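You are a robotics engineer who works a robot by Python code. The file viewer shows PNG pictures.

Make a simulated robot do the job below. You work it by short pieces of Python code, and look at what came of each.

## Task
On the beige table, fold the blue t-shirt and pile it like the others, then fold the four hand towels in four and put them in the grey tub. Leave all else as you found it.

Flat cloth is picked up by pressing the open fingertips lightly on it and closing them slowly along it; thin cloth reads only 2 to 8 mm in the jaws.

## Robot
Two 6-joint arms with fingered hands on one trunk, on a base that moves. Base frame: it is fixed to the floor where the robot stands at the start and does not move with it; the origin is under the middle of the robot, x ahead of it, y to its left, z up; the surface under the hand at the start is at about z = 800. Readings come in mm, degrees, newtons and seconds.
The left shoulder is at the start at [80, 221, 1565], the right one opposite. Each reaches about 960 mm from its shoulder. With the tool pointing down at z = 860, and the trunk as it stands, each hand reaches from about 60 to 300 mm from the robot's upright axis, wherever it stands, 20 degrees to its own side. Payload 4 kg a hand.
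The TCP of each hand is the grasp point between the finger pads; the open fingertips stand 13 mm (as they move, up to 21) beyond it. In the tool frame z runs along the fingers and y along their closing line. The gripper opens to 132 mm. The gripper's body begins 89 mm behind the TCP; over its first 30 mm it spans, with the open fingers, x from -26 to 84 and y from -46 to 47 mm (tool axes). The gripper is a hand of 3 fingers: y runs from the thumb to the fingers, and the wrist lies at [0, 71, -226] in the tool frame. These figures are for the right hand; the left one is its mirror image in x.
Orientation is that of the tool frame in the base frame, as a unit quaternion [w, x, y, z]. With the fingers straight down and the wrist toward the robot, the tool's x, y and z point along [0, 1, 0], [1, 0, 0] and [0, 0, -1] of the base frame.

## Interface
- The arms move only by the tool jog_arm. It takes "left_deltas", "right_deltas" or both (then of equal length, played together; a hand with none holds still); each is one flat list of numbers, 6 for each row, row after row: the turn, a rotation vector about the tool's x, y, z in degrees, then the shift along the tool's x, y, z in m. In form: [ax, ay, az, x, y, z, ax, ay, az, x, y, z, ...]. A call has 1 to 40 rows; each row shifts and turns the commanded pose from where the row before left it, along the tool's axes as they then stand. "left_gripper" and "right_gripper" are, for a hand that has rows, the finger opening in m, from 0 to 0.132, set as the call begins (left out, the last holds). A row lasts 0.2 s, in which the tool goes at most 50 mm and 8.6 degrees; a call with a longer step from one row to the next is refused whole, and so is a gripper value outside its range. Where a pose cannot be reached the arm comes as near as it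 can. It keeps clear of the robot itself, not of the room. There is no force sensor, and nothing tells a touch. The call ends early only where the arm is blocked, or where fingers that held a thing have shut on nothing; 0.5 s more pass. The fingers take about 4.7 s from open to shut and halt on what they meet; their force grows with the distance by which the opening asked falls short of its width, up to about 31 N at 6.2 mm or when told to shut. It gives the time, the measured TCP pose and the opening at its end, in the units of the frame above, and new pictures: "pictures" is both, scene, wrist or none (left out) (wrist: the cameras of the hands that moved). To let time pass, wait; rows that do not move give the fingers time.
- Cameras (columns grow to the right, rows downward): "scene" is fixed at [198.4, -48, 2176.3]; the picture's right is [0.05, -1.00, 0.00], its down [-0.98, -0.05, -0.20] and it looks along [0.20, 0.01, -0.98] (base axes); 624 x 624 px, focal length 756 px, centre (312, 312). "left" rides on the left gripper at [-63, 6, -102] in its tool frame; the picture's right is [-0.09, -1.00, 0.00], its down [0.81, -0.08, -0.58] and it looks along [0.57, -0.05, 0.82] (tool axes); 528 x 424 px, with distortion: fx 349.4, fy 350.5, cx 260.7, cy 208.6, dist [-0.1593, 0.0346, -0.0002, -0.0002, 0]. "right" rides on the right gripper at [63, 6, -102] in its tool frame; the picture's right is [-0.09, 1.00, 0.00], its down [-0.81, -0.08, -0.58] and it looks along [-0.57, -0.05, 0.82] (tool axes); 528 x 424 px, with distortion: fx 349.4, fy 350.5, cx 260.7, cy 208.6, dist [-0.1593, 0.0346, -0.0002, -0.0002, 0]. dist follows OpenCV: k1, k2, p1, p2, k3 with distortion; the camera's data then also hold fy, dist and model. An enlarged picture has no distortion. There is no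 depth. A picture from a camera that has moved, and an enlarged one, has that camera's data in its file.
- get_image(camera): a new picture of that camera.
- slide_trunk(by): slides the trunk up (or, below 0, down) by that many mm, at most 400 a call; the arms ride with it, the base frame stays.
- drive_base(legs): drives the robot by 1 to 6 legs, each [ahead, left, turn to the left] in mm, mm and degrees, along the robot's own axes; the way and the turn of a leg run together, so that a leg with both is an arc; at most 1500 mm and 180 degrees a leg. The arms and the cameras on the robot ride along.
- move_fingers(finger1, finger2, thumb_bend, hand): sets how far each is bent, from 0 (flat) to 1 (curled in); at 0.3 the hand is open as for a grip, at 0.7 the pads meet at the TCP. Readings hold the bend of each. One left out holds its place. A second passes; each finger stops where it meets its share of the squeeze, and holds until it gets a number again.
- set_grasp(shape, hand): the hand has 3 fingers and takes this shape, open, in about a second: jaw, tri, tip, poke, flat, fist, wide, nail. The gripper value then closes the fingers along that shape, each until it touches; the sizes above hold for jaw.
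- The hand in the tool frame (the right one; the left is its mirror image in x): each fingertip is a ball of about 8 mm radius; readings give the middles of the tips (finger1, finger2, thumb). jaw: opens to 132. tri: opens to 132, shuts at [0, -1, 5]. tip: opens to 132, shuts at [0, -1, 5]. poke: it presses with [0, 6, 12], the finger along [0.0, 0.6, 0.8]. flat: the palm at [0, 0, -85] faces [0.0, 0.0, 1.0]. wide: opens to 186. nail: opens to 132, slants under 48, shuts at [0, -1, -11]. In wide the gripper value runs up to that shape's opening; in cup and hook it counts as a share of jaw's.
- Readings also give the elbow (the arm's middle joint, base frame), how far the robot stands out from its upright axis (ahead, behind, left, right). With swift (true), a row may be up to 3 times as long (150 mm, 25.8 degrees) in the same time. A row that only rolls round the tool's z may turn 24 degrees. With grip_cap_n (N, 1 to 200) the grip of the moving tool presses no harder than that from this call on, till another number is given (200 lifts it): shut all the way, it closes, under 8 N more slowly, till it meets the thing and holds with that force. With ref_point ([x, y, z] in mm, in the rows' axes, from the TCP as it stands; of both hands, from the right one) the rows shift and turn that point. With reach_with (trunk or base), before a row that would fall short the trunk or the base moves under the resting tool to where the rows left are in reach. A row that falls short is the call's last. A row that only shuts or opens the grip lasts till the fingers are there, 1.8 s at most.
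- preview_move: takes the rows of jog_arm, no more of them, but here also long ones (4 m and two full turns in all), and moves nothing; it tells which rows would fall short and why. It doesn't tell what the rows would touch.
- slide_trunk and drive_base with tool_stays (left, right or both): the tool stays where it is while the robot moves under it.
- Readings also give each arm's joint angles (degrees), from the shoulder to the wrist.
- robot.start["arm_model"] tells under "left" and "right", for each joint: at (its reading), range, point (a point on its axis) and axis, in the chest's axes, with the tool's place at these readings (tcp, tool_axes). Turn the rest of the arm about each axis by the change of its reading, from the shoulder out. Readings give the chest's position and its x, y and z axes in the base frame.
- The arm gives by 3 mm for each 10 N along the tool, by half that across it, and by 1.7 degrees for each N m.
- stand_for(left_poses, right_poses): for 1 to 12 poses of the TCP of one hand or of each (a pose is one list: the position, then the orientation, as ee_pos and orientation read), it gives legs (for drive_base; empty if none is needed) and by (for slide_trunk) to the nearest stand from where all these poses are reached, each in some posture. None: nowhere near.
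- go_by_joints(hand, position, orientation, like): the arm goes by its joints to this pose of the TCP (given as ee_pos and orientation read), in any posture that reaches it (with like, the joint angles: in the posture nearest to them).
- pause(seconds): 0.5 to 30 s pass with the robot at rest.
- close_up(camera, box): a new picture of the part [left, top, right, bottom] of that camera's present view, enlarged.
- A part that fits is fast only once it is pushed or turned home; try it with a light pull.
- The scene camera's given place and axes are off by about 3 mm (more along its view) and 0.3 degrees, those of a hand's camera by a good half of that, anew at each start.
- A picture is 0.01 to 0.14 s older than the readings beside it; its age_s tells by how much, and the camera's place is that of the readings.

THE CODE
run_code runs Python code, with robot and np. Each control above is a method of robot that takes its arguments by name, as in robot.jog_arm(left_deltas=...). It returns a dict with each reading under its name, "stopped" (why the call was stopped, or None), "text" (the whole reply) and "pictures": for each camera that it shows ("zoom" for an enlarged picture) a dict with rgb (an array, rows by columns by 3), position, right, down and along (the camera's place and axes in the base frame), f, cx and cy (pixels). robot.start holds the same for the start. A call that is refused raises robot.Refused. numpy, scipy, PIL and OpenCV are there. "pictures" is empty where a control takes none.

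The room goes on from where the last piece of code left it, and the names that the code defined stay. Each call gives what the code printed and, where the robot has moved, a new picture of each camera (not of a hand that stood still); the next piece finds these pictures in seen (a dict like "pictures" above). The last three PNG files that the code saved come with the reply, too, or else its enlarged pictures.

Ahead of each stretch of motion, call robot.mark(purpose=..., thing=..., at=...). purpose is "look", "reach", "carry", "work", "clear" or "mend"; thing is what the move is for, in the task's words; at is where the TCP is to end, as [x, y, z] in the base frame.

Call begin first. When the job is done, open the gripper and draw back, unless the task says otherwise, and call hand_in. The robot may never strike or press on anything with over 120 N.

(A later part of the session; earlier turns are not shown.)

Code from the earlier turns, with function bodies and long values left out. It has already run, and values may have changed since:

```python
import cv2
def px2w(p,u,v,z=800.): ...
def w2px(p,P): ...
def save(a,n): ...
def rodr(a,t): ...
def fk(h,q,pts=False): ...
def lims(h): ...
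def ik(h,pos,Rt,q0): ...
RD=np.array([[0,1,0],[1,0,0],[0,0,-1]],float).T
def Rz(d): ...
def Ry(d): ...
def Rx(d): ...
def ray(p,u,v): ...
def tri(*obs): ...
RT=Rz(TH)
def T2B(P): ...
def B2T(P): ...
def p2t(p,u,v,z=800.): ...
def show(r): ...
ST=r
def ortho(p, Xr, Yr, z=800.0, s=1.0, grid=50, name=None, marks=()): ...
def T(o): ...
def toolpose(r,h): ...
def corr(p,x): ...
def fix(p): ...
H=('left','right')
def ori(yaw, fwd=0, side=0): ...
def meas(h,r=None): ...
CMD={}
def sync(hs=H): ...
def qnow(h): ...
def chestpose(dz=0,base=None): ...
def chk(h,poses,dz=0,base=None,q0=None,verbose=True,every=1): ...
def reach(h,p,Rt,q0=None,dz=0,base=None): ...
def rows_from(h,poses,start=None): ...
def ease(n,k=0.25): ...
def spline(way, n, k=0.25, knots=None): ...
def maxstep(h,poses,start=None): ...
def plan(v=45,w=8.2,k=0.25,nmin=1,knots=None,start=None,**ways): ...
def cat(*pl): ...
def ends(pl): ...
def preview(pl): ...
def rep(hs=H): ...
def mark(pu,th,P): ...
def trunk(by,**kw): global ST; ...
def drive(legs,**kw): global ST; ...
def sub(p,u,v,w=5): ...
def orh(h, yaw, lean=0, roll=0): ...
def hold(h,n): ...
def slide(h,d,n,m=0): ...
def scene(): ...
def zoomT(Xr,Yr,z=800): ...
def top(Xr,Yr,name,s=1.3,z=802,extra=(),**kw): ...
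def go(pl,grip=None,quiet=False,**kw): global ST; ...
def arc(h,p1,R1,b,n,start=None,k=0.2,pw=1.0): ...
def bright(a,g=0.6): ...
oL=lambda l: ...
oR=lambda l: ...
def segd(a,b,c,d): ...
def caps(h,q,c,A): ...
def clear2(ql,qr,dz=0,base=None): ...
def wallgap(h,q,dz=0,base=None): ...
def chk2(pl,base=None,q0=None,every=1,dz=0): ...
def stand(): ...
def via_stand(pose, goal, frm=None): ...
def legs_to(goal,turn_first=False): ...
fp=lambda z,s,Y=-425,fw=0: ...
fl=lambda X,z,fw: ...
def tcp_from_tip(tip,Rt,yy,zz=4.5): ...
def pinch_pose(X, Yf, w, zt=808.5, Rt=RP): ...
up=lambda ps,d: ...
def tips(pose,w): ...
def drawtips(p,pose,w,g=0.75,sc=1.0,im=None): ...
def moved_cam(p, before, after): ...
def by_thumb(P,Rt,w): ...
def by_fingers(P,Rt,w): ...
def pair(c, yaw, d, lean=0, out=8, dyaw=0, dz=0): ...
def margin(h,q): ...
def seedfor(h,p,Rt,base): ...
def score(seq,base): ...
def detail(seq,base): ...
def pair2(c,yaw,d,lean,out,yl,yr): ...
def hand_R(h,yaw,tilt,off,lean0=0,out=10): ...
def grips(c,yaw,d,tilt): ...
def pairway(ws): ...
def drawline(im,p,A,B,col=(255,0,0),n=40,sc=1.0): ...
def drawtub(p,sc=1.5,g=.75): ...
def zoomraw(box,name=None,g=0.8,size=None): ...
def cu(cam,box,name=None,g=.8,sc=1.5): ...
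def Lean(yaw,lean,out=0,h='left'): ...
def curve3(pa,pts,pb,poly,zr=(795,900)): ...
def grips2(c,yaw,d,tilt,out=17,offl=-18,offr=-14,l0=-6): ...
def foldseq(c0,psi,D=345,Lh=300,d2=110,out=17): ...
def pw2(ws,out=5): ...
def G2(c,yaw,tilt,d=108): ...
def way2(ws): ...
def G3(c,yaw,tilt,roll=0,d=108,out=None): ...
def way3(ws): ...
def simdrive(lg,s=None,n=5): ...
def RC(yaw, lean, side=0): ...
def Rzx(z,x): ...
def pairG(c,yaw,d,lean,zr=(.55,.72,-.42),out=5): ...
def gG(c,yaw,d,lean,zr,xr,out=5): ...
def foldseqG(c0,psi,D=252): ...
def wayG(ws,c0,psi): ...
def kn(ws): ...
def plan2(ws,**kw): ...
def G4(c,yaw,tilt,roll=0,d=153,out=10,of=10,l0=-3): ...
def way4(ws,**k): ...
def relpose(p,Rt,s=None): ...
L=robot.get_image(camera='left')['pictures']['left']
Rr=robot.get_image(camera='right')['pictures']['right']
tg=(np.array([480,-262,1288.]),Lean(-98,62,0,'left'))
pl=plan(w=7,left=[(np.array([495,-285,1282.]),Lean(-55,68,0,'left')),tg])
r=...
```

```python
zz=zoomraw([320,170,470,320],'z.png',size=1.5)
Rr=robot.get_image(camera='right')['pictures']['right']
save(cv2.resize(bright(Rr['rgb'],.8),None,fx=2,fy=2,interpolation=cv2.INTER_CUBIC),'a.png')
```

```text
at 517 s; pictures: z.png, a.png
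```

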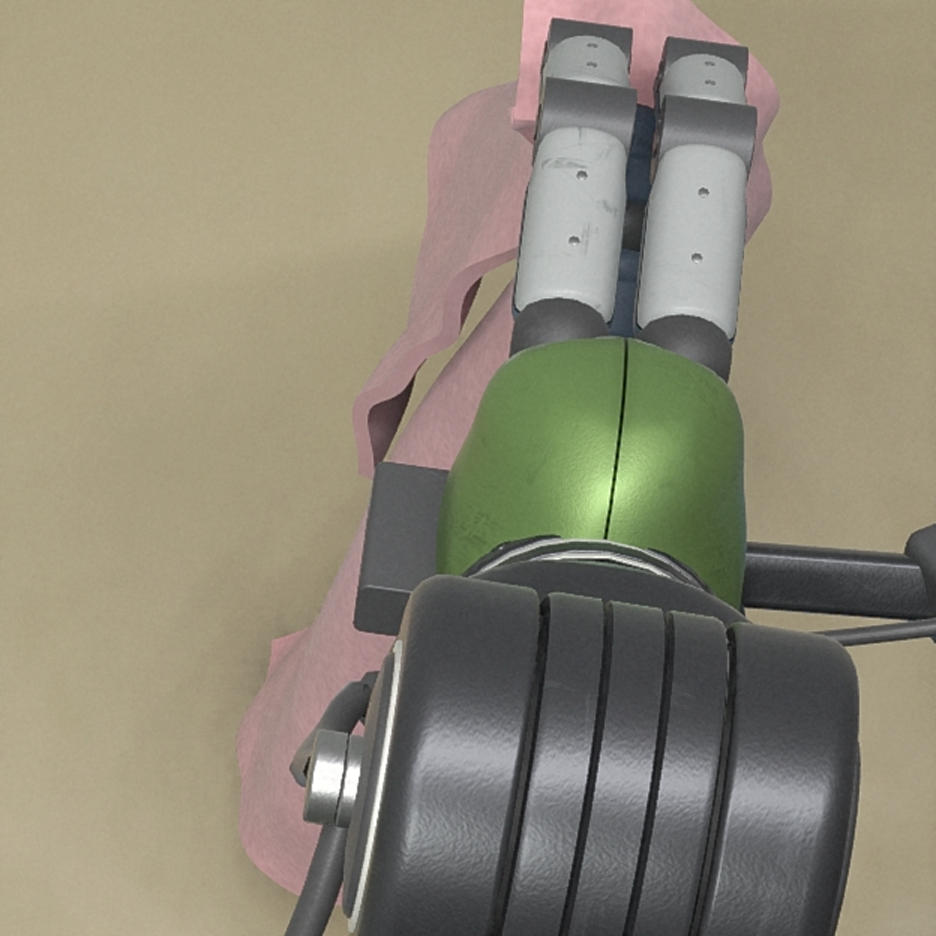

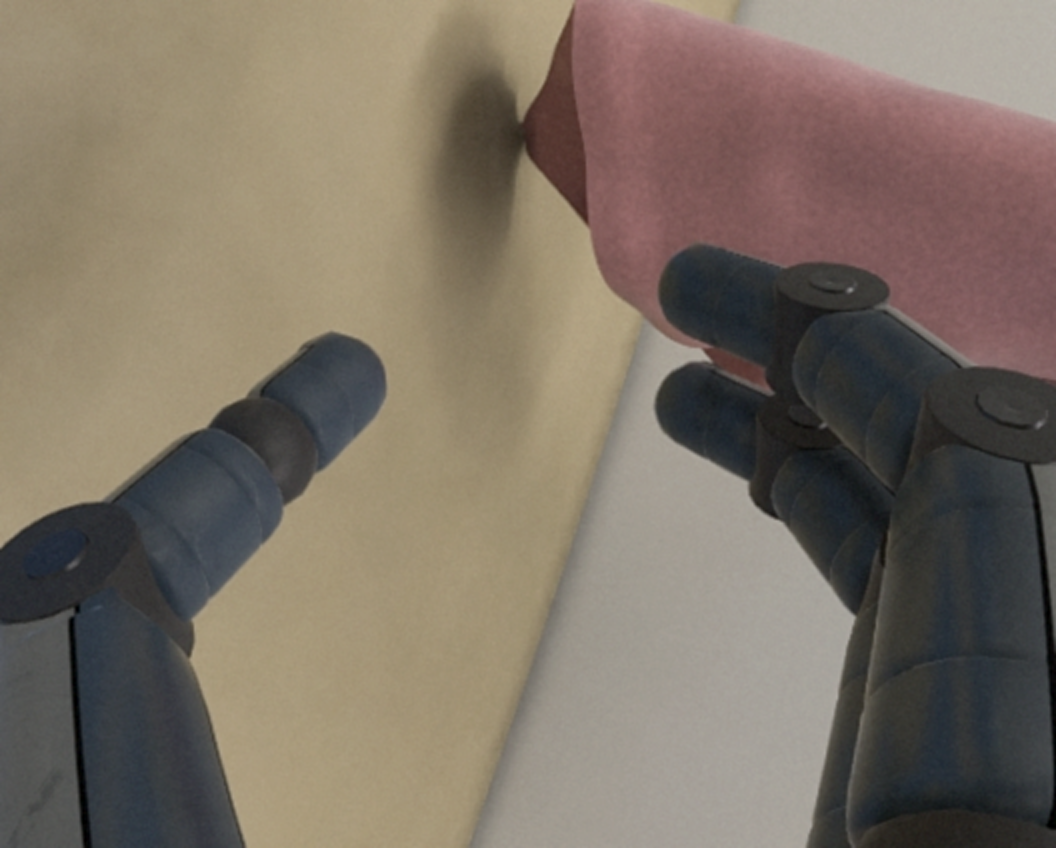

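```python
s=stand()
for P in [(480,-270),(480,-330),(440,-330),(520,-330)]:
  for lean in (75,88):
    print(P,lean,[(yw,o,round(score([{'left':(np.array([*P,1288.]),Lean(yw,lean,o,'left'))}],s)[0])) for yw in (-75,-90,-105) for o in (0,)])
```

```text
(480, -270) 75 [(-75, 0, -27), (-90, 0, -55), (-105, 0, -85)]
(480, -270) 88 [(-75, 0, 2), (-90, 0, -28), (-105, 0, -66)]
(480, -330) 75 [(-75, 0, -9), (-90, 0, -35), (-105, 0, -64)]
(480, -330) 88 [(-75, 0, 9), (-90, 0, -3), (-105, 0, -39)]
(440, -330) 75 [(-75, 0, -11), (-90, 0, -39), (-105, 0, -68)]
(440, -330) 88 [(-75, 0, 8), (-90, 0, -7), (-105, 0, -45)]
(520, -330) 75 [(-75, 0, -5), (-90, 0, -30), (-105, 0, -56)]
(520, -330) 88 [(-75, 0, 10), (-90, 0, 1), (-105, 0, -32)]
at 517 s; pictures: none, as the robot has not moved
```

```python
pL,RL_=CMD['left']
tg=(np.array([505,-292,1290.]),Rz(-8)@RL_@Rz(80)); print(tg[1].round(2))
pl=plan(w=7,left=[tg]); chk2(pl,every=4); r=preview(pl)
if 'every row is in reach' in r['text'] and tg[1][2,0]>0.5:
    mark('work','pink hand towel',tg[0])
    r=go(pl); print(ST['left_bend'])
```

```text
[[ 0.42 -0.4   0.81]
 [ 0.01 -0.9  -0.44]
 [ 0.91  0.19 -0.38]]
0 [498, -300, 1272] e0 [5, -9, 143, 0, -107, -1] wall257 gap 253
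4 [500, -298, 1278] e0 [1, -10, 144, -17, -102, -22] wall255 gap 248
8 [503, -295, 1284] e0 [-2, -13, 143, -31, -90, -43] wall252 gap 261
12 [505, -292, 1289] e0 [-3, -16, 143, -39, -75, -60] wall250 gap 276
13 [505, -292, 1290] e0 [-3, -16, 143, -40, -73, -61] wall250 gap 275
14 rows: every row is in reach
left fingertips at the last pose, as now bent (base frame): [[559.0, -173.0, 1279.0], [568.0, -172.0, 1301.0], [565.0, -160.0, 1288.0]]
t=520.3 left at [ 505.7 -292.3 1290.5] d [ 0.7 -0.3  0.5] ang 0.4 w 0.0 q [ -3 -17 144 -40 -73 -61] tipz [1270.0, 1293.3, 1279.5] cz 1584.6
[0.71, 0.71, 0.7]
at 520 s; pictures: scene, left
```

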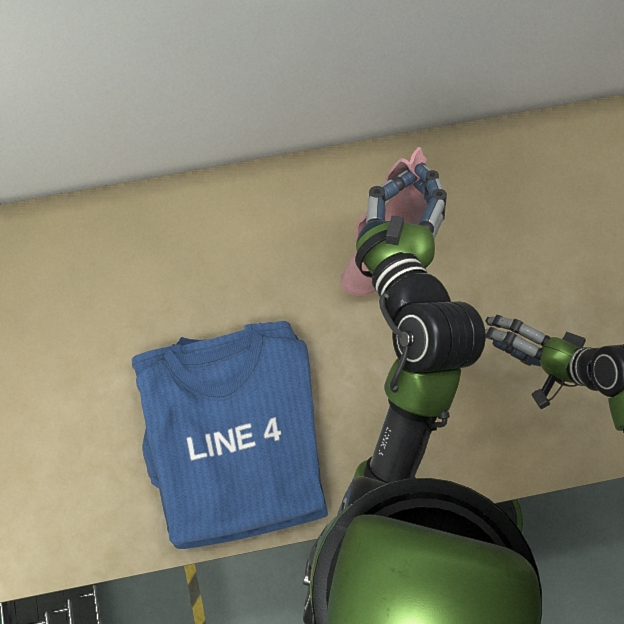

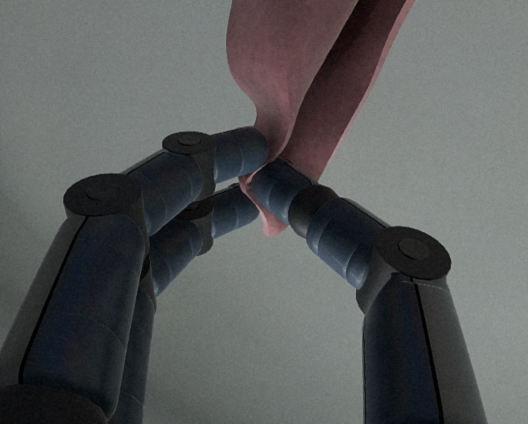

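```python
zz=zoomraw([320,170,470,320],'z.png',size=1.2)
Rr=robot.get_image(camera='right')['pictures']['right']
save(cv2.resize(bright(Rr['rgb'],.8),None,fx=2,fy=2,interpolation=cv2.INTER_CUBIC),'a.png')
```

```text
at 522 s; pictures: z.png, a.png
```

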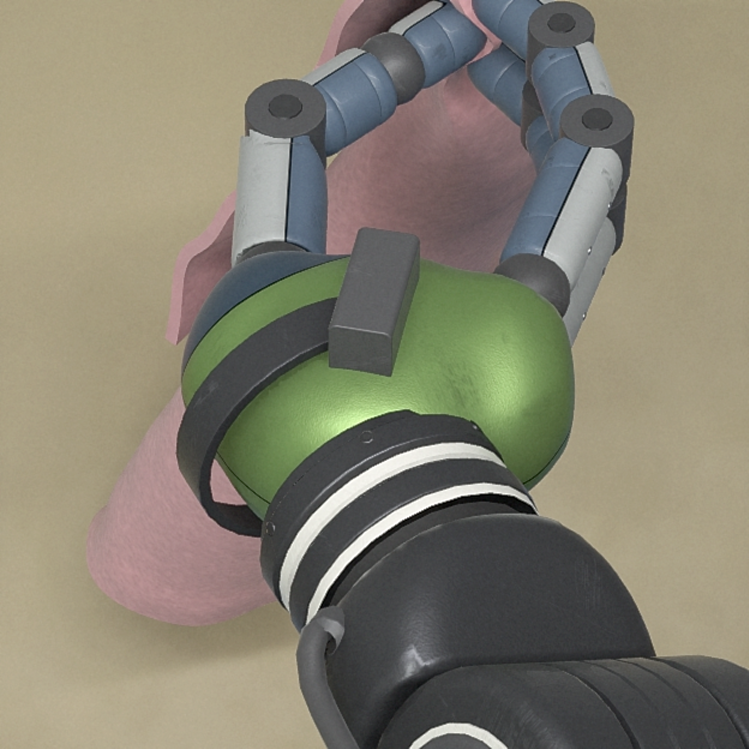

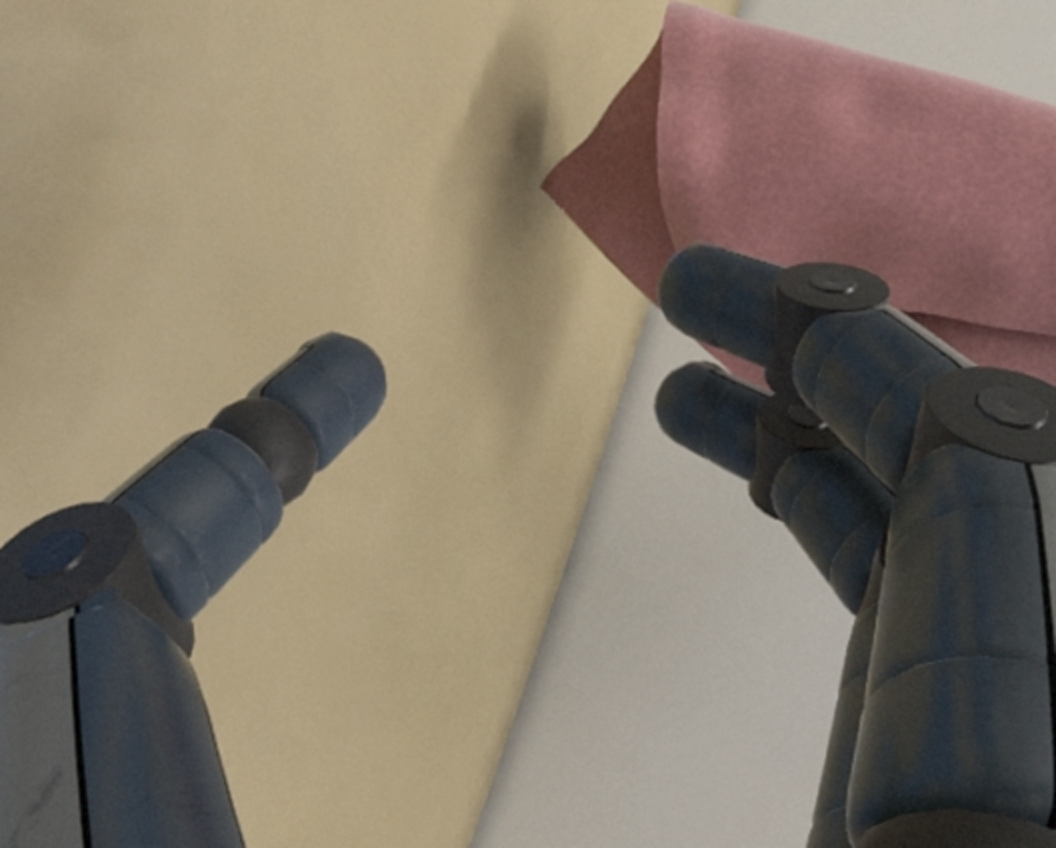

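```python
za=cu('right',[420,110,528,200],None); zb=cu('right',[290,60,400,150],None)
save(np.hstack([cv2.resize(bright(p['rgb'],.7),None,fx=1.4,fy=1.4,interpolation=cv2.INTER_CUBIC) for p in (za,zb)]),'a.png')
zc=cu('left',[190,0,430,200],'b.png',g=.6,sc=1.6)
```

```text
at 522 s; pictures: a.png, b.png
```

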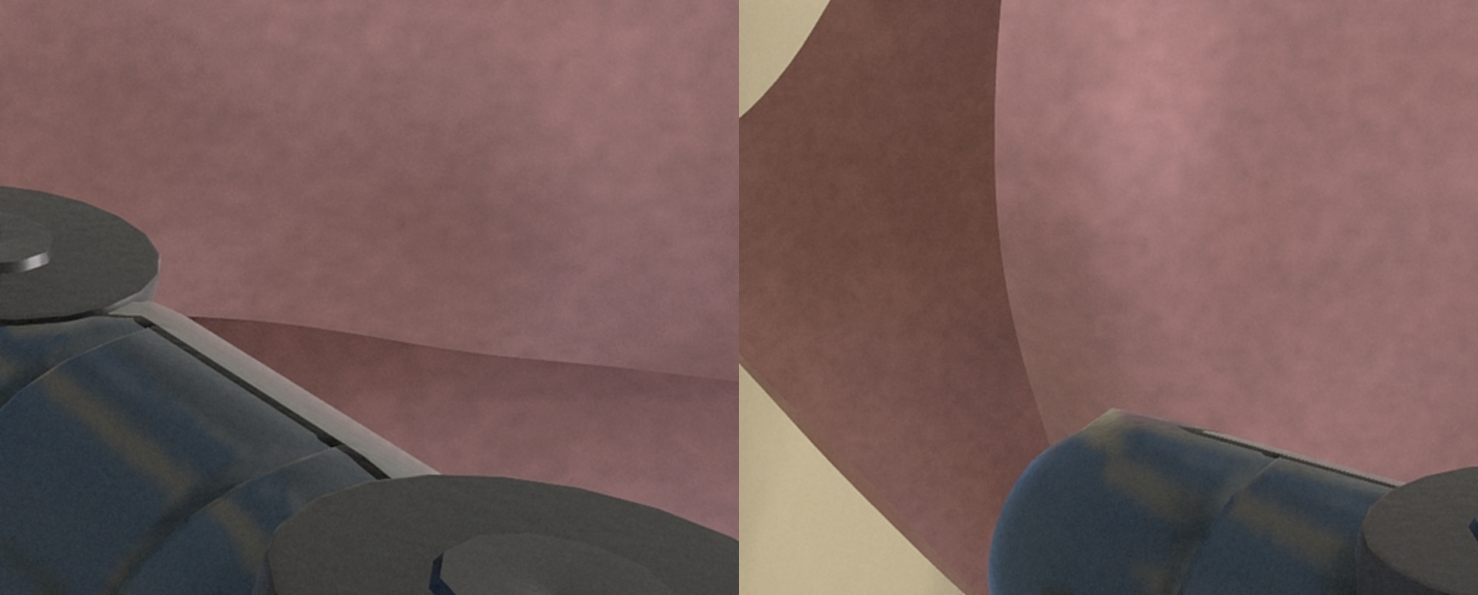

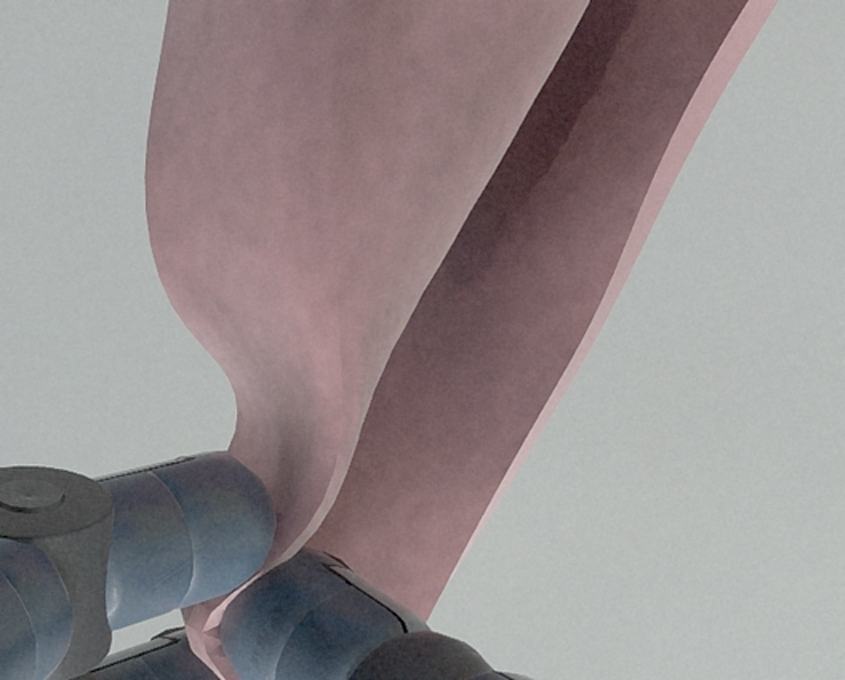

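```python
pL,RL_=meas('left')
o,d=ray(Rr,345,137); o=B2T(o); d=RT.T@d
for t in np.arange(250,480,30): P=o+t*d; print(P.round(),round(np.linalg.norm(P-pL)))
s=stand()
for P in [(420,-450),(400,-500),(450,-500)]:
  for dr in (0,30):
    print(P,dr,[(dy,round(score([{'left':(np.array([*P,1290.]),Rz(dy)@RL_@Rz(dr))}],s)[0])) for dy in (-60,-75,-90,-105)])
```

```text
[ 451. -365.  932.] 370
[ 477. -352.  924.] 373
[ 503. -340.  916.] 378
[ 529. -328.  907.] 386
[ 555. -316.  899.] 395
[ 582. -304.  891.] 407
[ 608. -291.  882.] 421
[ 634. -279.  874.] 436
(420, -450) 0 [(-60, 10), (-75, 17), (-90, 26), (-105, 22)]
(420, -450) 30 [(-60, 13), (-75, 4), (-90, -7), (-105, -27)]
(400, -500) 0 [(-60, 10), (-75, 17), (-90, 26), (-105, 26)]
(400, -500) 30 [(-60, 13), (-75, 9), (-90, 0), (-105, -21)]
(450, -500) 0 [(-60, 17), (-75, 24), (-90, 32), (-105, 22)]
(450, -500) 30 [(-60, 20), (-75, 7), (-90, -7), (-105, -28)]
at 522 s; pictures: none, as the robot has not moved
```

```python
pL,RL_=CMD['left']
ws={'left':[(np.array([470,-395,1290.]),Rz(-50)@RL_),(np.array([410,-495,1290.]),Rz(-105)@RL_)],
    'right':[(np.array([295,-540,958.]),Rzx((.62,.64,-.45),(-.3,.7,.6))),(np.array([275,-610,962.]),Rzx((.66,.62,-.42),(.3,.3,.9)))]}
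pl=plan2(ws,w=7); chk2(pl,every=3); r=preview(pl)
if 'every row is in reach' in r['text']:
    mark('work','pink hand towel',(410,-495,1290))
    r=go(pl); print(ST['left_bend'])
```

```text
0 [504, -297, 1290] e0 [-2, -17, 143, -37, -71, -64] wall251 | [333, -446, 946] e0 [-22, -7, 88, 18, -71, -56] wall422 gap 285
3 [494, -332, 1290] e0 [5, -16, 143, -17, -63, -81] wall261 | [317, -482, 951] e0 [-13, -7, 88, 25, -81, -54] wall438 gap 313
6 [479, -373, 1290] e0 [11, -12, 139, 10, -63, -105] wall276 | [301, -522, 956] e0 [-3, -6, 86, 32, -92, -49] wall454 gap 312
9 [462, -413, 1290] e0 [13, -5, 133, 31, -69, -123] wall283 | [290, -554, 959] e0 [5, -3, 81, 39, -102, -42] wall465 gap 318
12 [441, -450, 1290] e0 [11, 3, 123, 46, -78, -135] wall257 | [282, -582, 961] e0 [12, 0, 75, 46, -110, -33] wall473 gap 308
15 [418, -484, 1290] e0 [7, 11, 113, 56, -85, -145] wall230 | [276, -604, 962] e0 [17, 2, 68, 52, -115, -23] wall479 gap 289
16 [413, -491, 1290] e0 [6, 13, 111, 58, -87, -146] wall221 | [275, -608, 962] e4 [17, 3, 67, 54, -115, -21] wall478 gap 285
17 [410, -495, 1290] e0 [5, 14, 109, 59, -88, -147] wall215 | [275, -610, 962] e6 [18, 3, 66, 55, -115, -20] wall478 gap 283
18 rows: right hand would fall short: row 17 (row 17: joint 5 at its end (1 is at the shoulder); short by 3.0 mm and 2.0 degrees; the last pose is in reach with the trunk moved by -600.0 mm; with reach_with the robot looks for a place from which the rows are in reach)
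left fingertips at the last pose, as now bent (base frame): [[508.0, -383.0, 1279.0], [508.0, -393.0, 1301.0], [520.0, -392.0, 1288.0]]
right fingertips at the last pose, as now bent (base frame): [[443.0, -538.0, 972.0], [438.0, -547.0, 950.0], [385.0, -508.0, 960.0]]
at 522 s; pictures: scene
```

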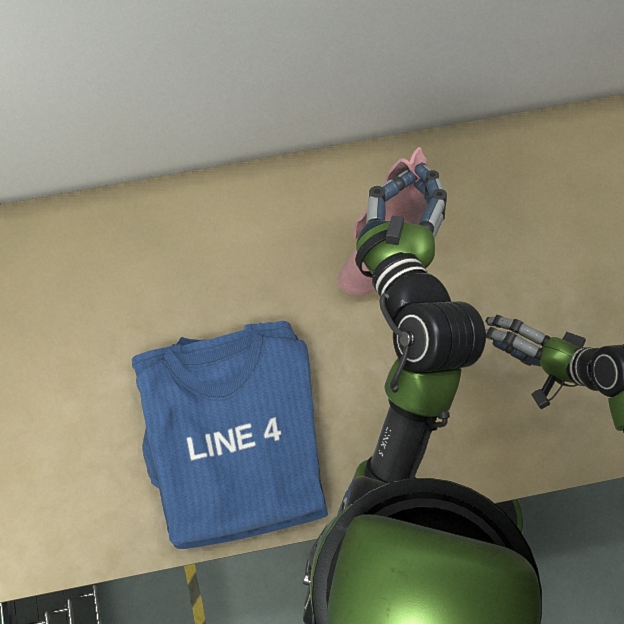

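```python
ws={'left':[(np.array([470,-395,1290.]),Rz(-50)@RL_),(np.array([410,-490,1290.]),Rz(-108)@RL_)],
    'right':[(np.array([290,-530,958.]),Rzx((.68,.58,-.45),(-.3,.7,.6))),(np.array([262,-585,962.]),Rzx((.78,.46,-.42),(.3,.3,.9)))]}
pl=plan2(ws,w=7); chk2(pl,every=4); r=preview(pl)
if 'every row is in reach' in r['text']:
    mark('work','pink hand towel',(410,-490,1290))
    r=go(pl); print(ST['left_bend'])
```

```text
0 [504, -298, 1290] e0 [-2, -17, 143, -37, -71, -64] wall251 | [332, -445, 946] e0 [-22, -7, 88, 18, -71, -56] wall423 gap 285
4 [488, -348, 1290] e0 [7, -15, 142, -7, -62, -90] wall267 | [309, -493, 953] e0 [-10, -9, 89, 28, -82, -50] wall446 gap 315
8 [467, -402, 1290] e0 [13, -7, 135, 27, -67, -119] wall286 | [287, -535, 958] e0 [1, -9, 88, 39, -94, -40] wall468 gap 316
12 [440, -450, 1290] e0 [11, 4, 122, 48, -79, -137] wall253 | [272, -566, 961] e0 [11, -9, 83, 49, -102, -29] wall483 gap 308
16 [413, -486, 1290] e0 [6, 14, 109, 60, -89, -148] wall211 | [263, -584, 962] e0 [17, -9, 80, 58, -105, -17] wall492 gap 284
17 [410, -490, 1290] e0 [5, 15, 107, 61, -90, -149] wall205 | [262, -585, 962] e0 [17, -9, 80, 59, -105, -16] wall493 gap 282
18 rows: every row is in reach
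left fingertips at the last pose, as now bent (base frame): [[508.0, -377.0, 1279.0], [507.0, -387.0, 1301.0], [518.0, -387.0, 1288.0]]
right fingertips at the last pose, as now bent (base frame): [[422.0, -522.0, 974.0], [416.0, -531.0, 953.0], [371.0, -482.0, 957.0]]
t=526.3 left at [ 410.4 -490.5 1291. ] d [ 0.4 -0.5  1. ] ang 0.3 w 0.0 q [   5   15  109   60  -90 -149] tipz [1270.5, 1293.7, 1281.0] cz 1584.6
t=526.3 right at [ 263.  -585.4  962.4] d [ 1.  -0.4  0.4] ang 0.1 w 48.0 q [  17   -9   81   59 -106  -16] tipz [966.3, 944.4, 949.9] cz 1584.6
[0.71, 0.71, 0.7]
at 526 s; pictures: scene, right, left
```

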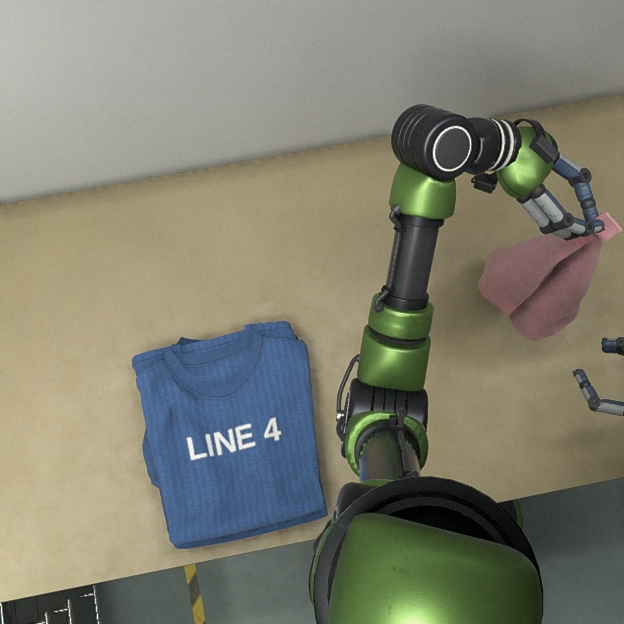

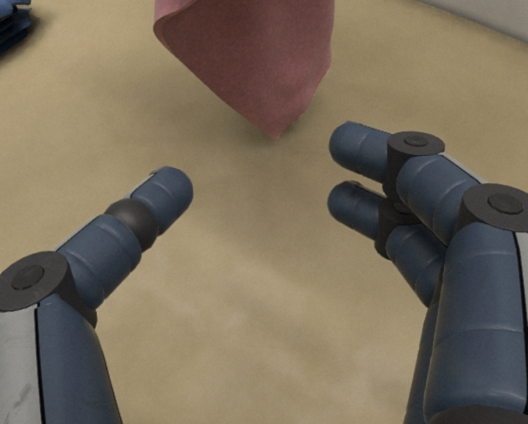

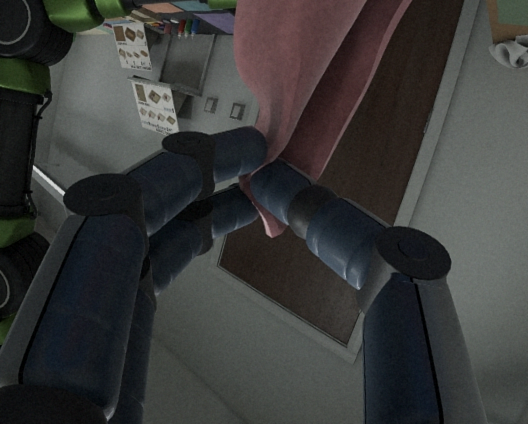

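```python
zz=zoomraw([465,200,624,359],'z.png',size=1.6)
Rr=robot.get_image(camera='right')['pictures']['right']
za=cu('right',[130,0,360,160],'a.png',sc=1.8)
```

```text
at 528 s; pictures: z.png, a.png
```

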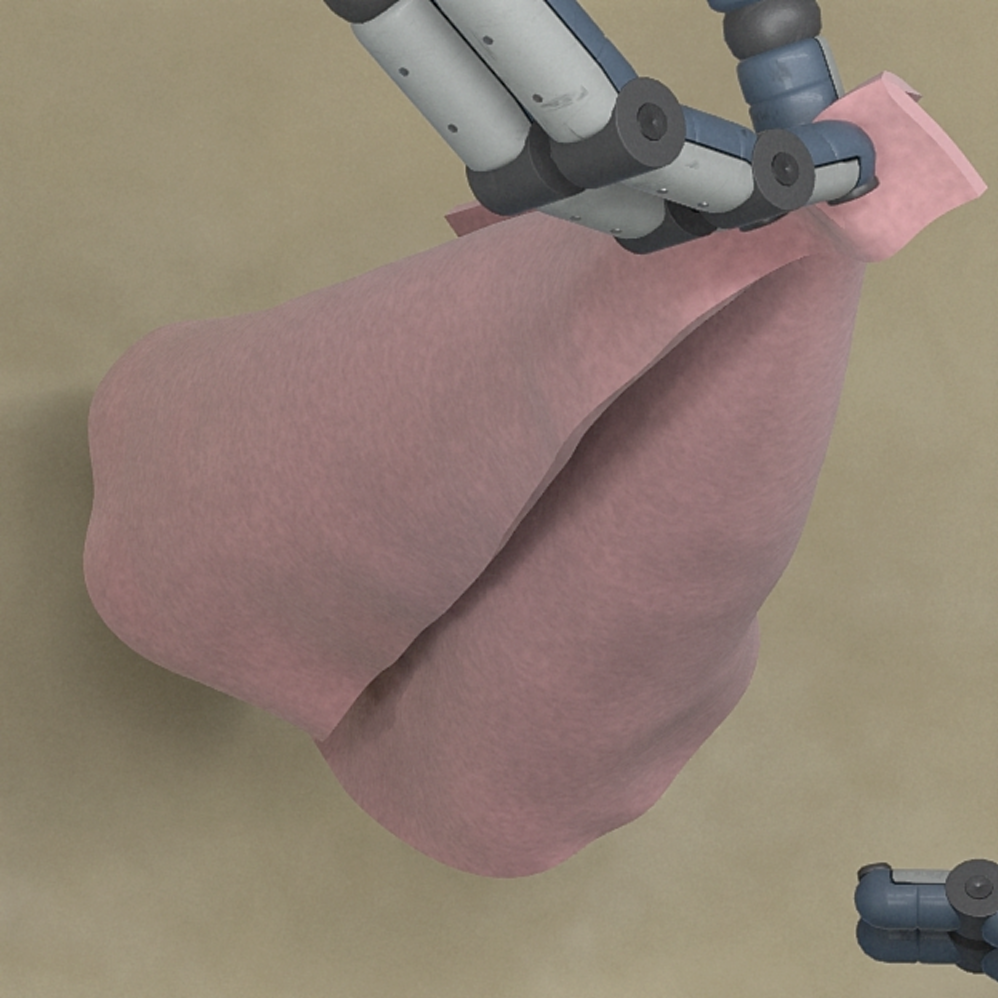

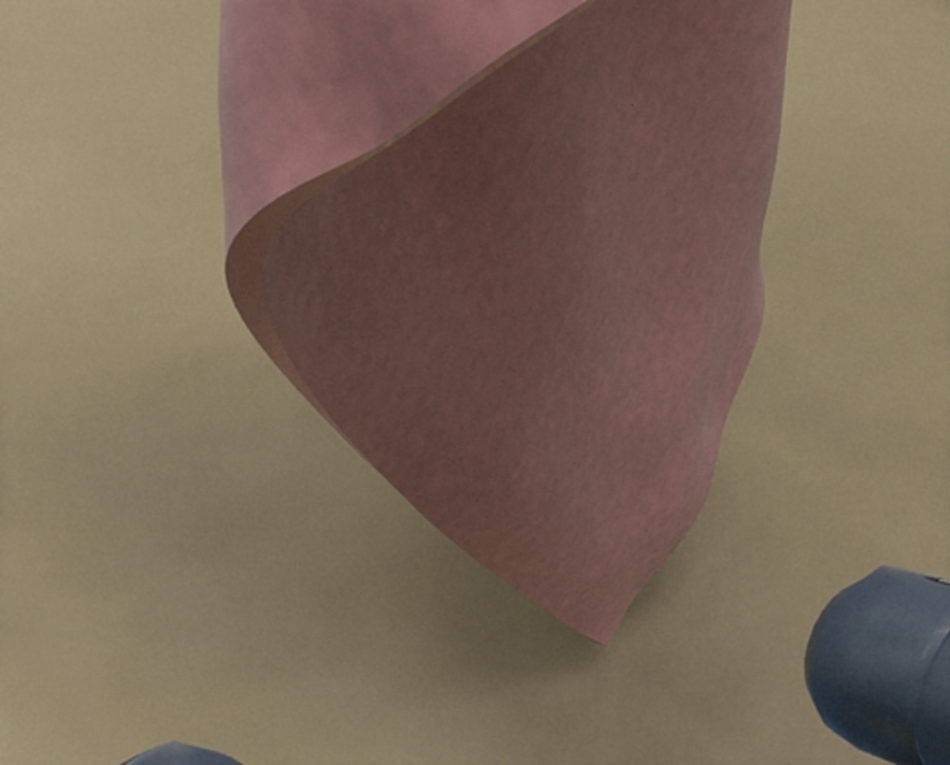

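```python
print('outer bottom edge'); E=curve3(za,np.array([(228,262),(290,192),(385,147),(480,75),(583,3)])/1.8,zz,np.array([(100,380),(88,430),(94,500),(84,560),(95,605),(125,645),(200,683),(270,712),(323,740)])/1.6,(840,960))
pL=meas('left')[0]
for z in (890,900,910,920,930): P=p2t(zz,323/1.6,740/1.6,z); print(P.round(),round(np.linalg.norm(P-pL)),w2px(Rr,T2B(P)).round())
print('Pd',p2t(za,607/1.8,643/1.8,820).round(),p2t(za,607/1.8,643/1.8,830).round())
print('inner'); E2=curve3(za,np.array([(700,510),(725,430),(762,325)])/1.8,zz,np.array([(318,742),(350,800),(420,855),(500,877),(560,862),(640,815),(700,750),(755,670)])/1.6,(820,1000))
```

```text
outer bottom edge
[ 348.4 -476.7  929. ] res 37.7
[ 383.9 -460.5  916.5] res 3.9
[ 432.7 -445.9  896. ] res 0.2
[ 460.7 -452.3  900. ] res 0.1
[ 482.6 -465.5  909. ] res 24.4
[ 368. -499.  890.] 403 [231.  88.]
[ 366. -496.  900.] 394 [225.  77.]
[ 365. -493.  910.] 384 [219.  65.]
[ 363. -489.  920.] 374 [213.  52.]
[ 362. -486.  930.] 364 [206.  39.]
Pd [ 397. -526.  820.] [ 389. -529.  830.]
inner
[ 330.5 -570.   937.5] res 0.7
[ 333.  -570.7  949. ] res 0.5
[ 336.  -572.   962.5] res 0.7
at 528 s; pictures: none, as the robot has not moved
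```

```python
im=cv2.resize(bright(zz['rgb'],.8),None,fx=1.6,fy=1.6,interpolation=cv2.INTER_CUBIC)
for k,(u,v) in enumerate([(228,262),(385,147),(583,3),(607,643),(762,320),(222,20)]):
    col=[(255,0,0),(0,255,0),(0,0,255),(255,255,0),(0,255,255),(255,0,255)][k]
    for z in range(810,1030,10):
        P=px2w(za,u/1.8,v/1.8,z); uv=w2px(zz,P)*1.6; cv2.circle(im,tuple(int(x) for x in uv),2,col,-1)
        if z%30==0: cv2.putText(im,str(z),(int(uv[0])+4,int(uv[1])),0,.4,col,1,cv2.LINE_AA)
save(im,'z.png')
for z in (950,980,1010,1040): print([p2t(zz,u/1.6,v/1.6,z).round() for u,v in [(323,740),(445,215)]])
print(B2T(za['position']))
```

```text
[array([ 359., -480.,  950.]), array([ 493., -548.,  950.])]
[array([ 355., -471.,  980.]), array([ 486., -536.,  980.])]
[array([ 350., -461., 1010.]), array([ 478., -525., 1010.])]
[array([ 346., -452., 1040.]), array([ 470., -514., 1040.])]
[ 205.81279453 -618.94858721 1062.6       ]
at 528 s; pictures: z.png
```

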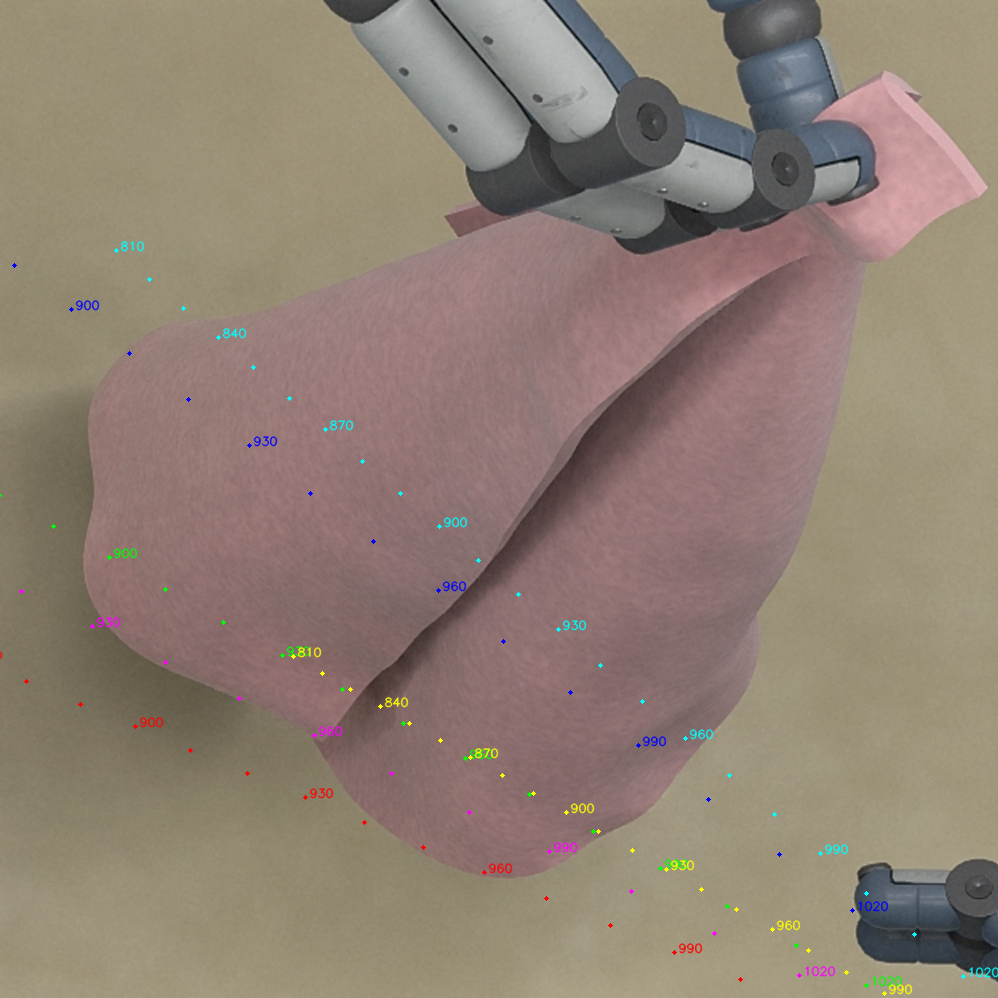

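```python
import inspect
print(RD)
sc_=scene()
save(cv2.resize(bright(sc_['rgb'],.8),None,fx=1.6,fy=1.6,interpolation=cv2.INTER_CUBIC),'s.png')
pr=robot.get_image(camera='right')['pictures']['right']; save(cv2.resize(bright(pr['rgb'],.8),None,fx=1.8,fy=1.8,interpolation=cv2.INTER_CUBIC),'r.png')
pl_=robot.get_image(camera='left')['pictures']['left']; save(cv2.resize(bright(pl_['rgb'],.8),None,fx=1.8,fy=1.8,interpolation=cv2.INTER_CUBIC),'l.png')
```

```text
[[ 0.  1.  0.]
 [ 1.  0.  0.]
 [ 0.  0. -1.]]
at 528 s; pictures: s.png, r.png, l.png
```

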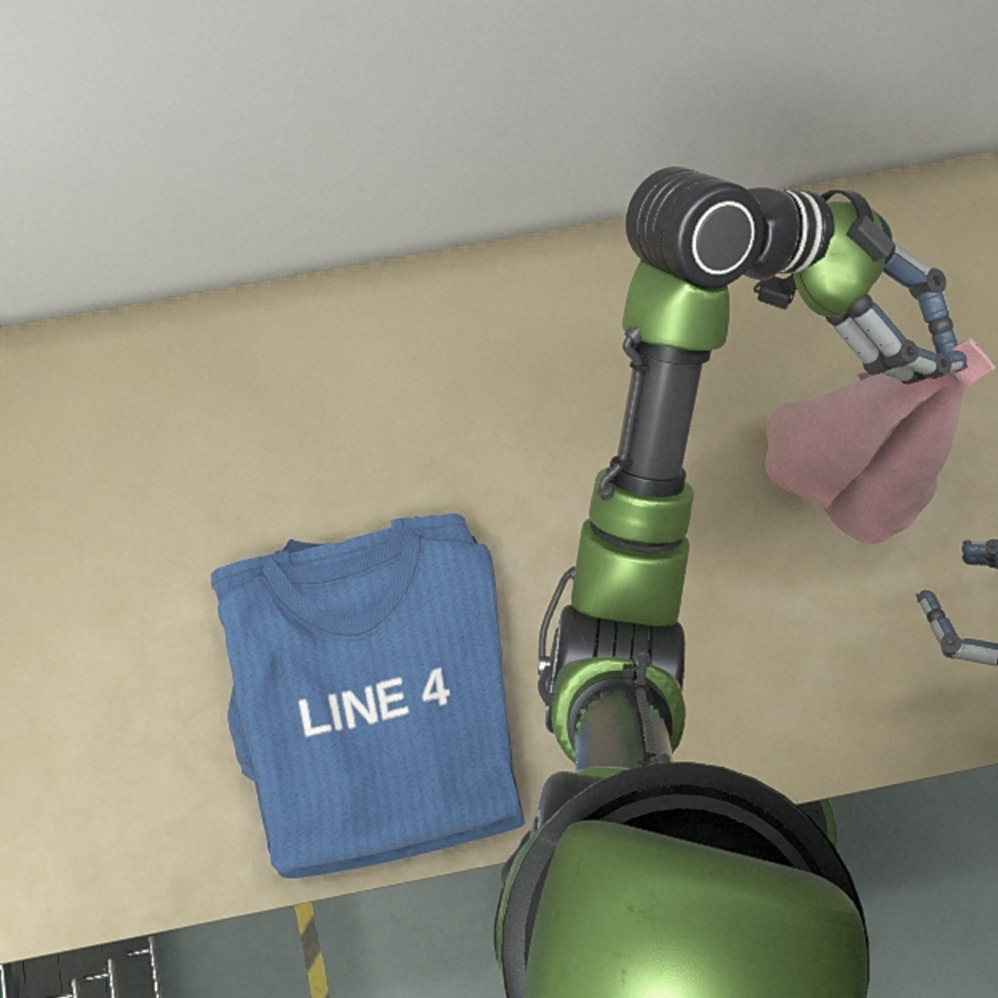

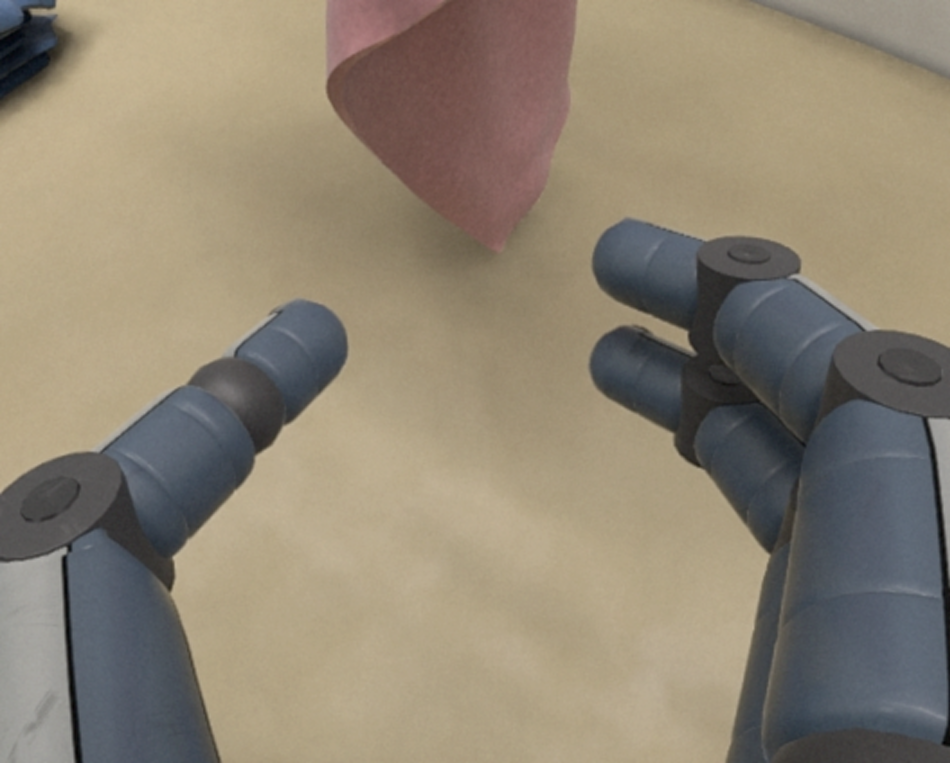

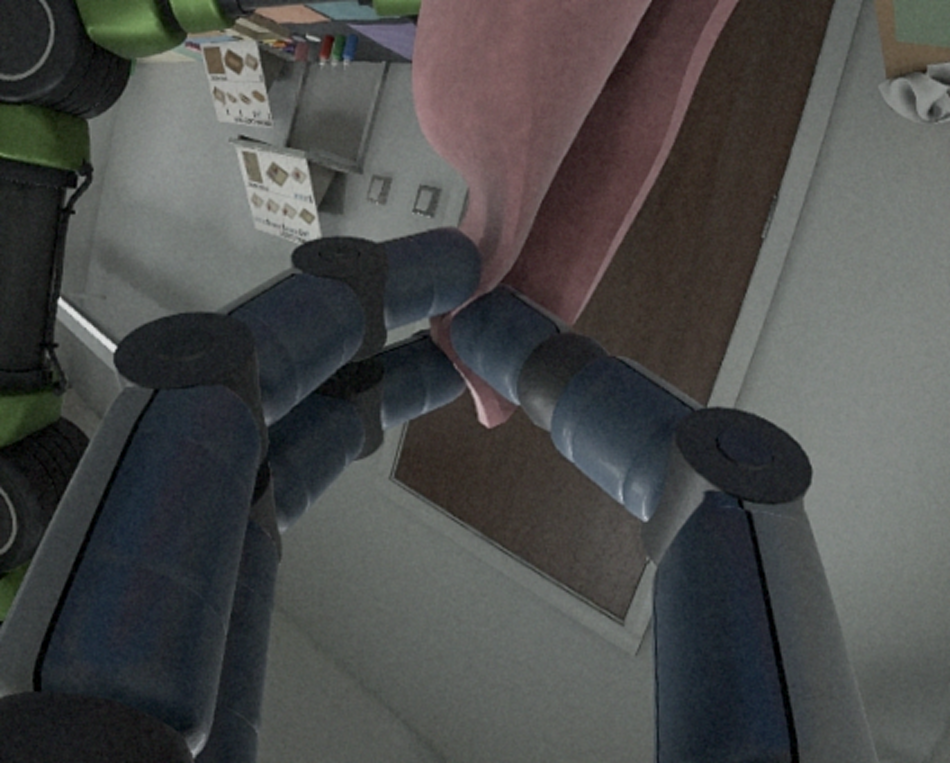

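```python
zz=zoomraw([465,200,624,359],'zz.png',size=1.6)
za=cu('right',[140,0,370,185],'za.png',sc=1.8)
zl=cu('left',[180,0,460,260],'zl.png',sc=1.8)
for h in H:
    p,Rt=meas(h); print(h,p.round(1)); print(Rt.round(2))
for nm,p in (('r',pr),('l',pl_)):
    print(nm,B2T(p['position']).round(),(RT.T@np.array(p['along'])).round(2),(RT.T@np.array(p['right'])).round(2),(RT.T@np.array(p['down'])).round(2))
print(stand())
```

```text
left [ 410.4 -490.5 1291. ]
[[-0.12 -0.73 -0.67]
 [-0.4   0.65 -0.64]
 [ 0.91  0.19 -0.38]]
right [ 263.  -585.4  962.4]
[[ 0.31  0.54  0.78]
 [ 0.31 -0.83  0.46]
 [ 0.9   0.1  -0.42]]
r [ 206. -619. 1063.] [ 0.43  0.25 -0.87] [ 0.51 -0.86  0.01] [-0.74 -0.45 -0.5 ]
l [ 483. -395. 1275.] [-0.58 -0.79  0.2 ] [ 0.74 -0.61 -0.27] [ 0.34 -0.01  0.94]
[ -70.57615635 -320.5877355   -24.85       1584.6       ]
at 528 s; pictures: zz.png, za.png, zl.png
```

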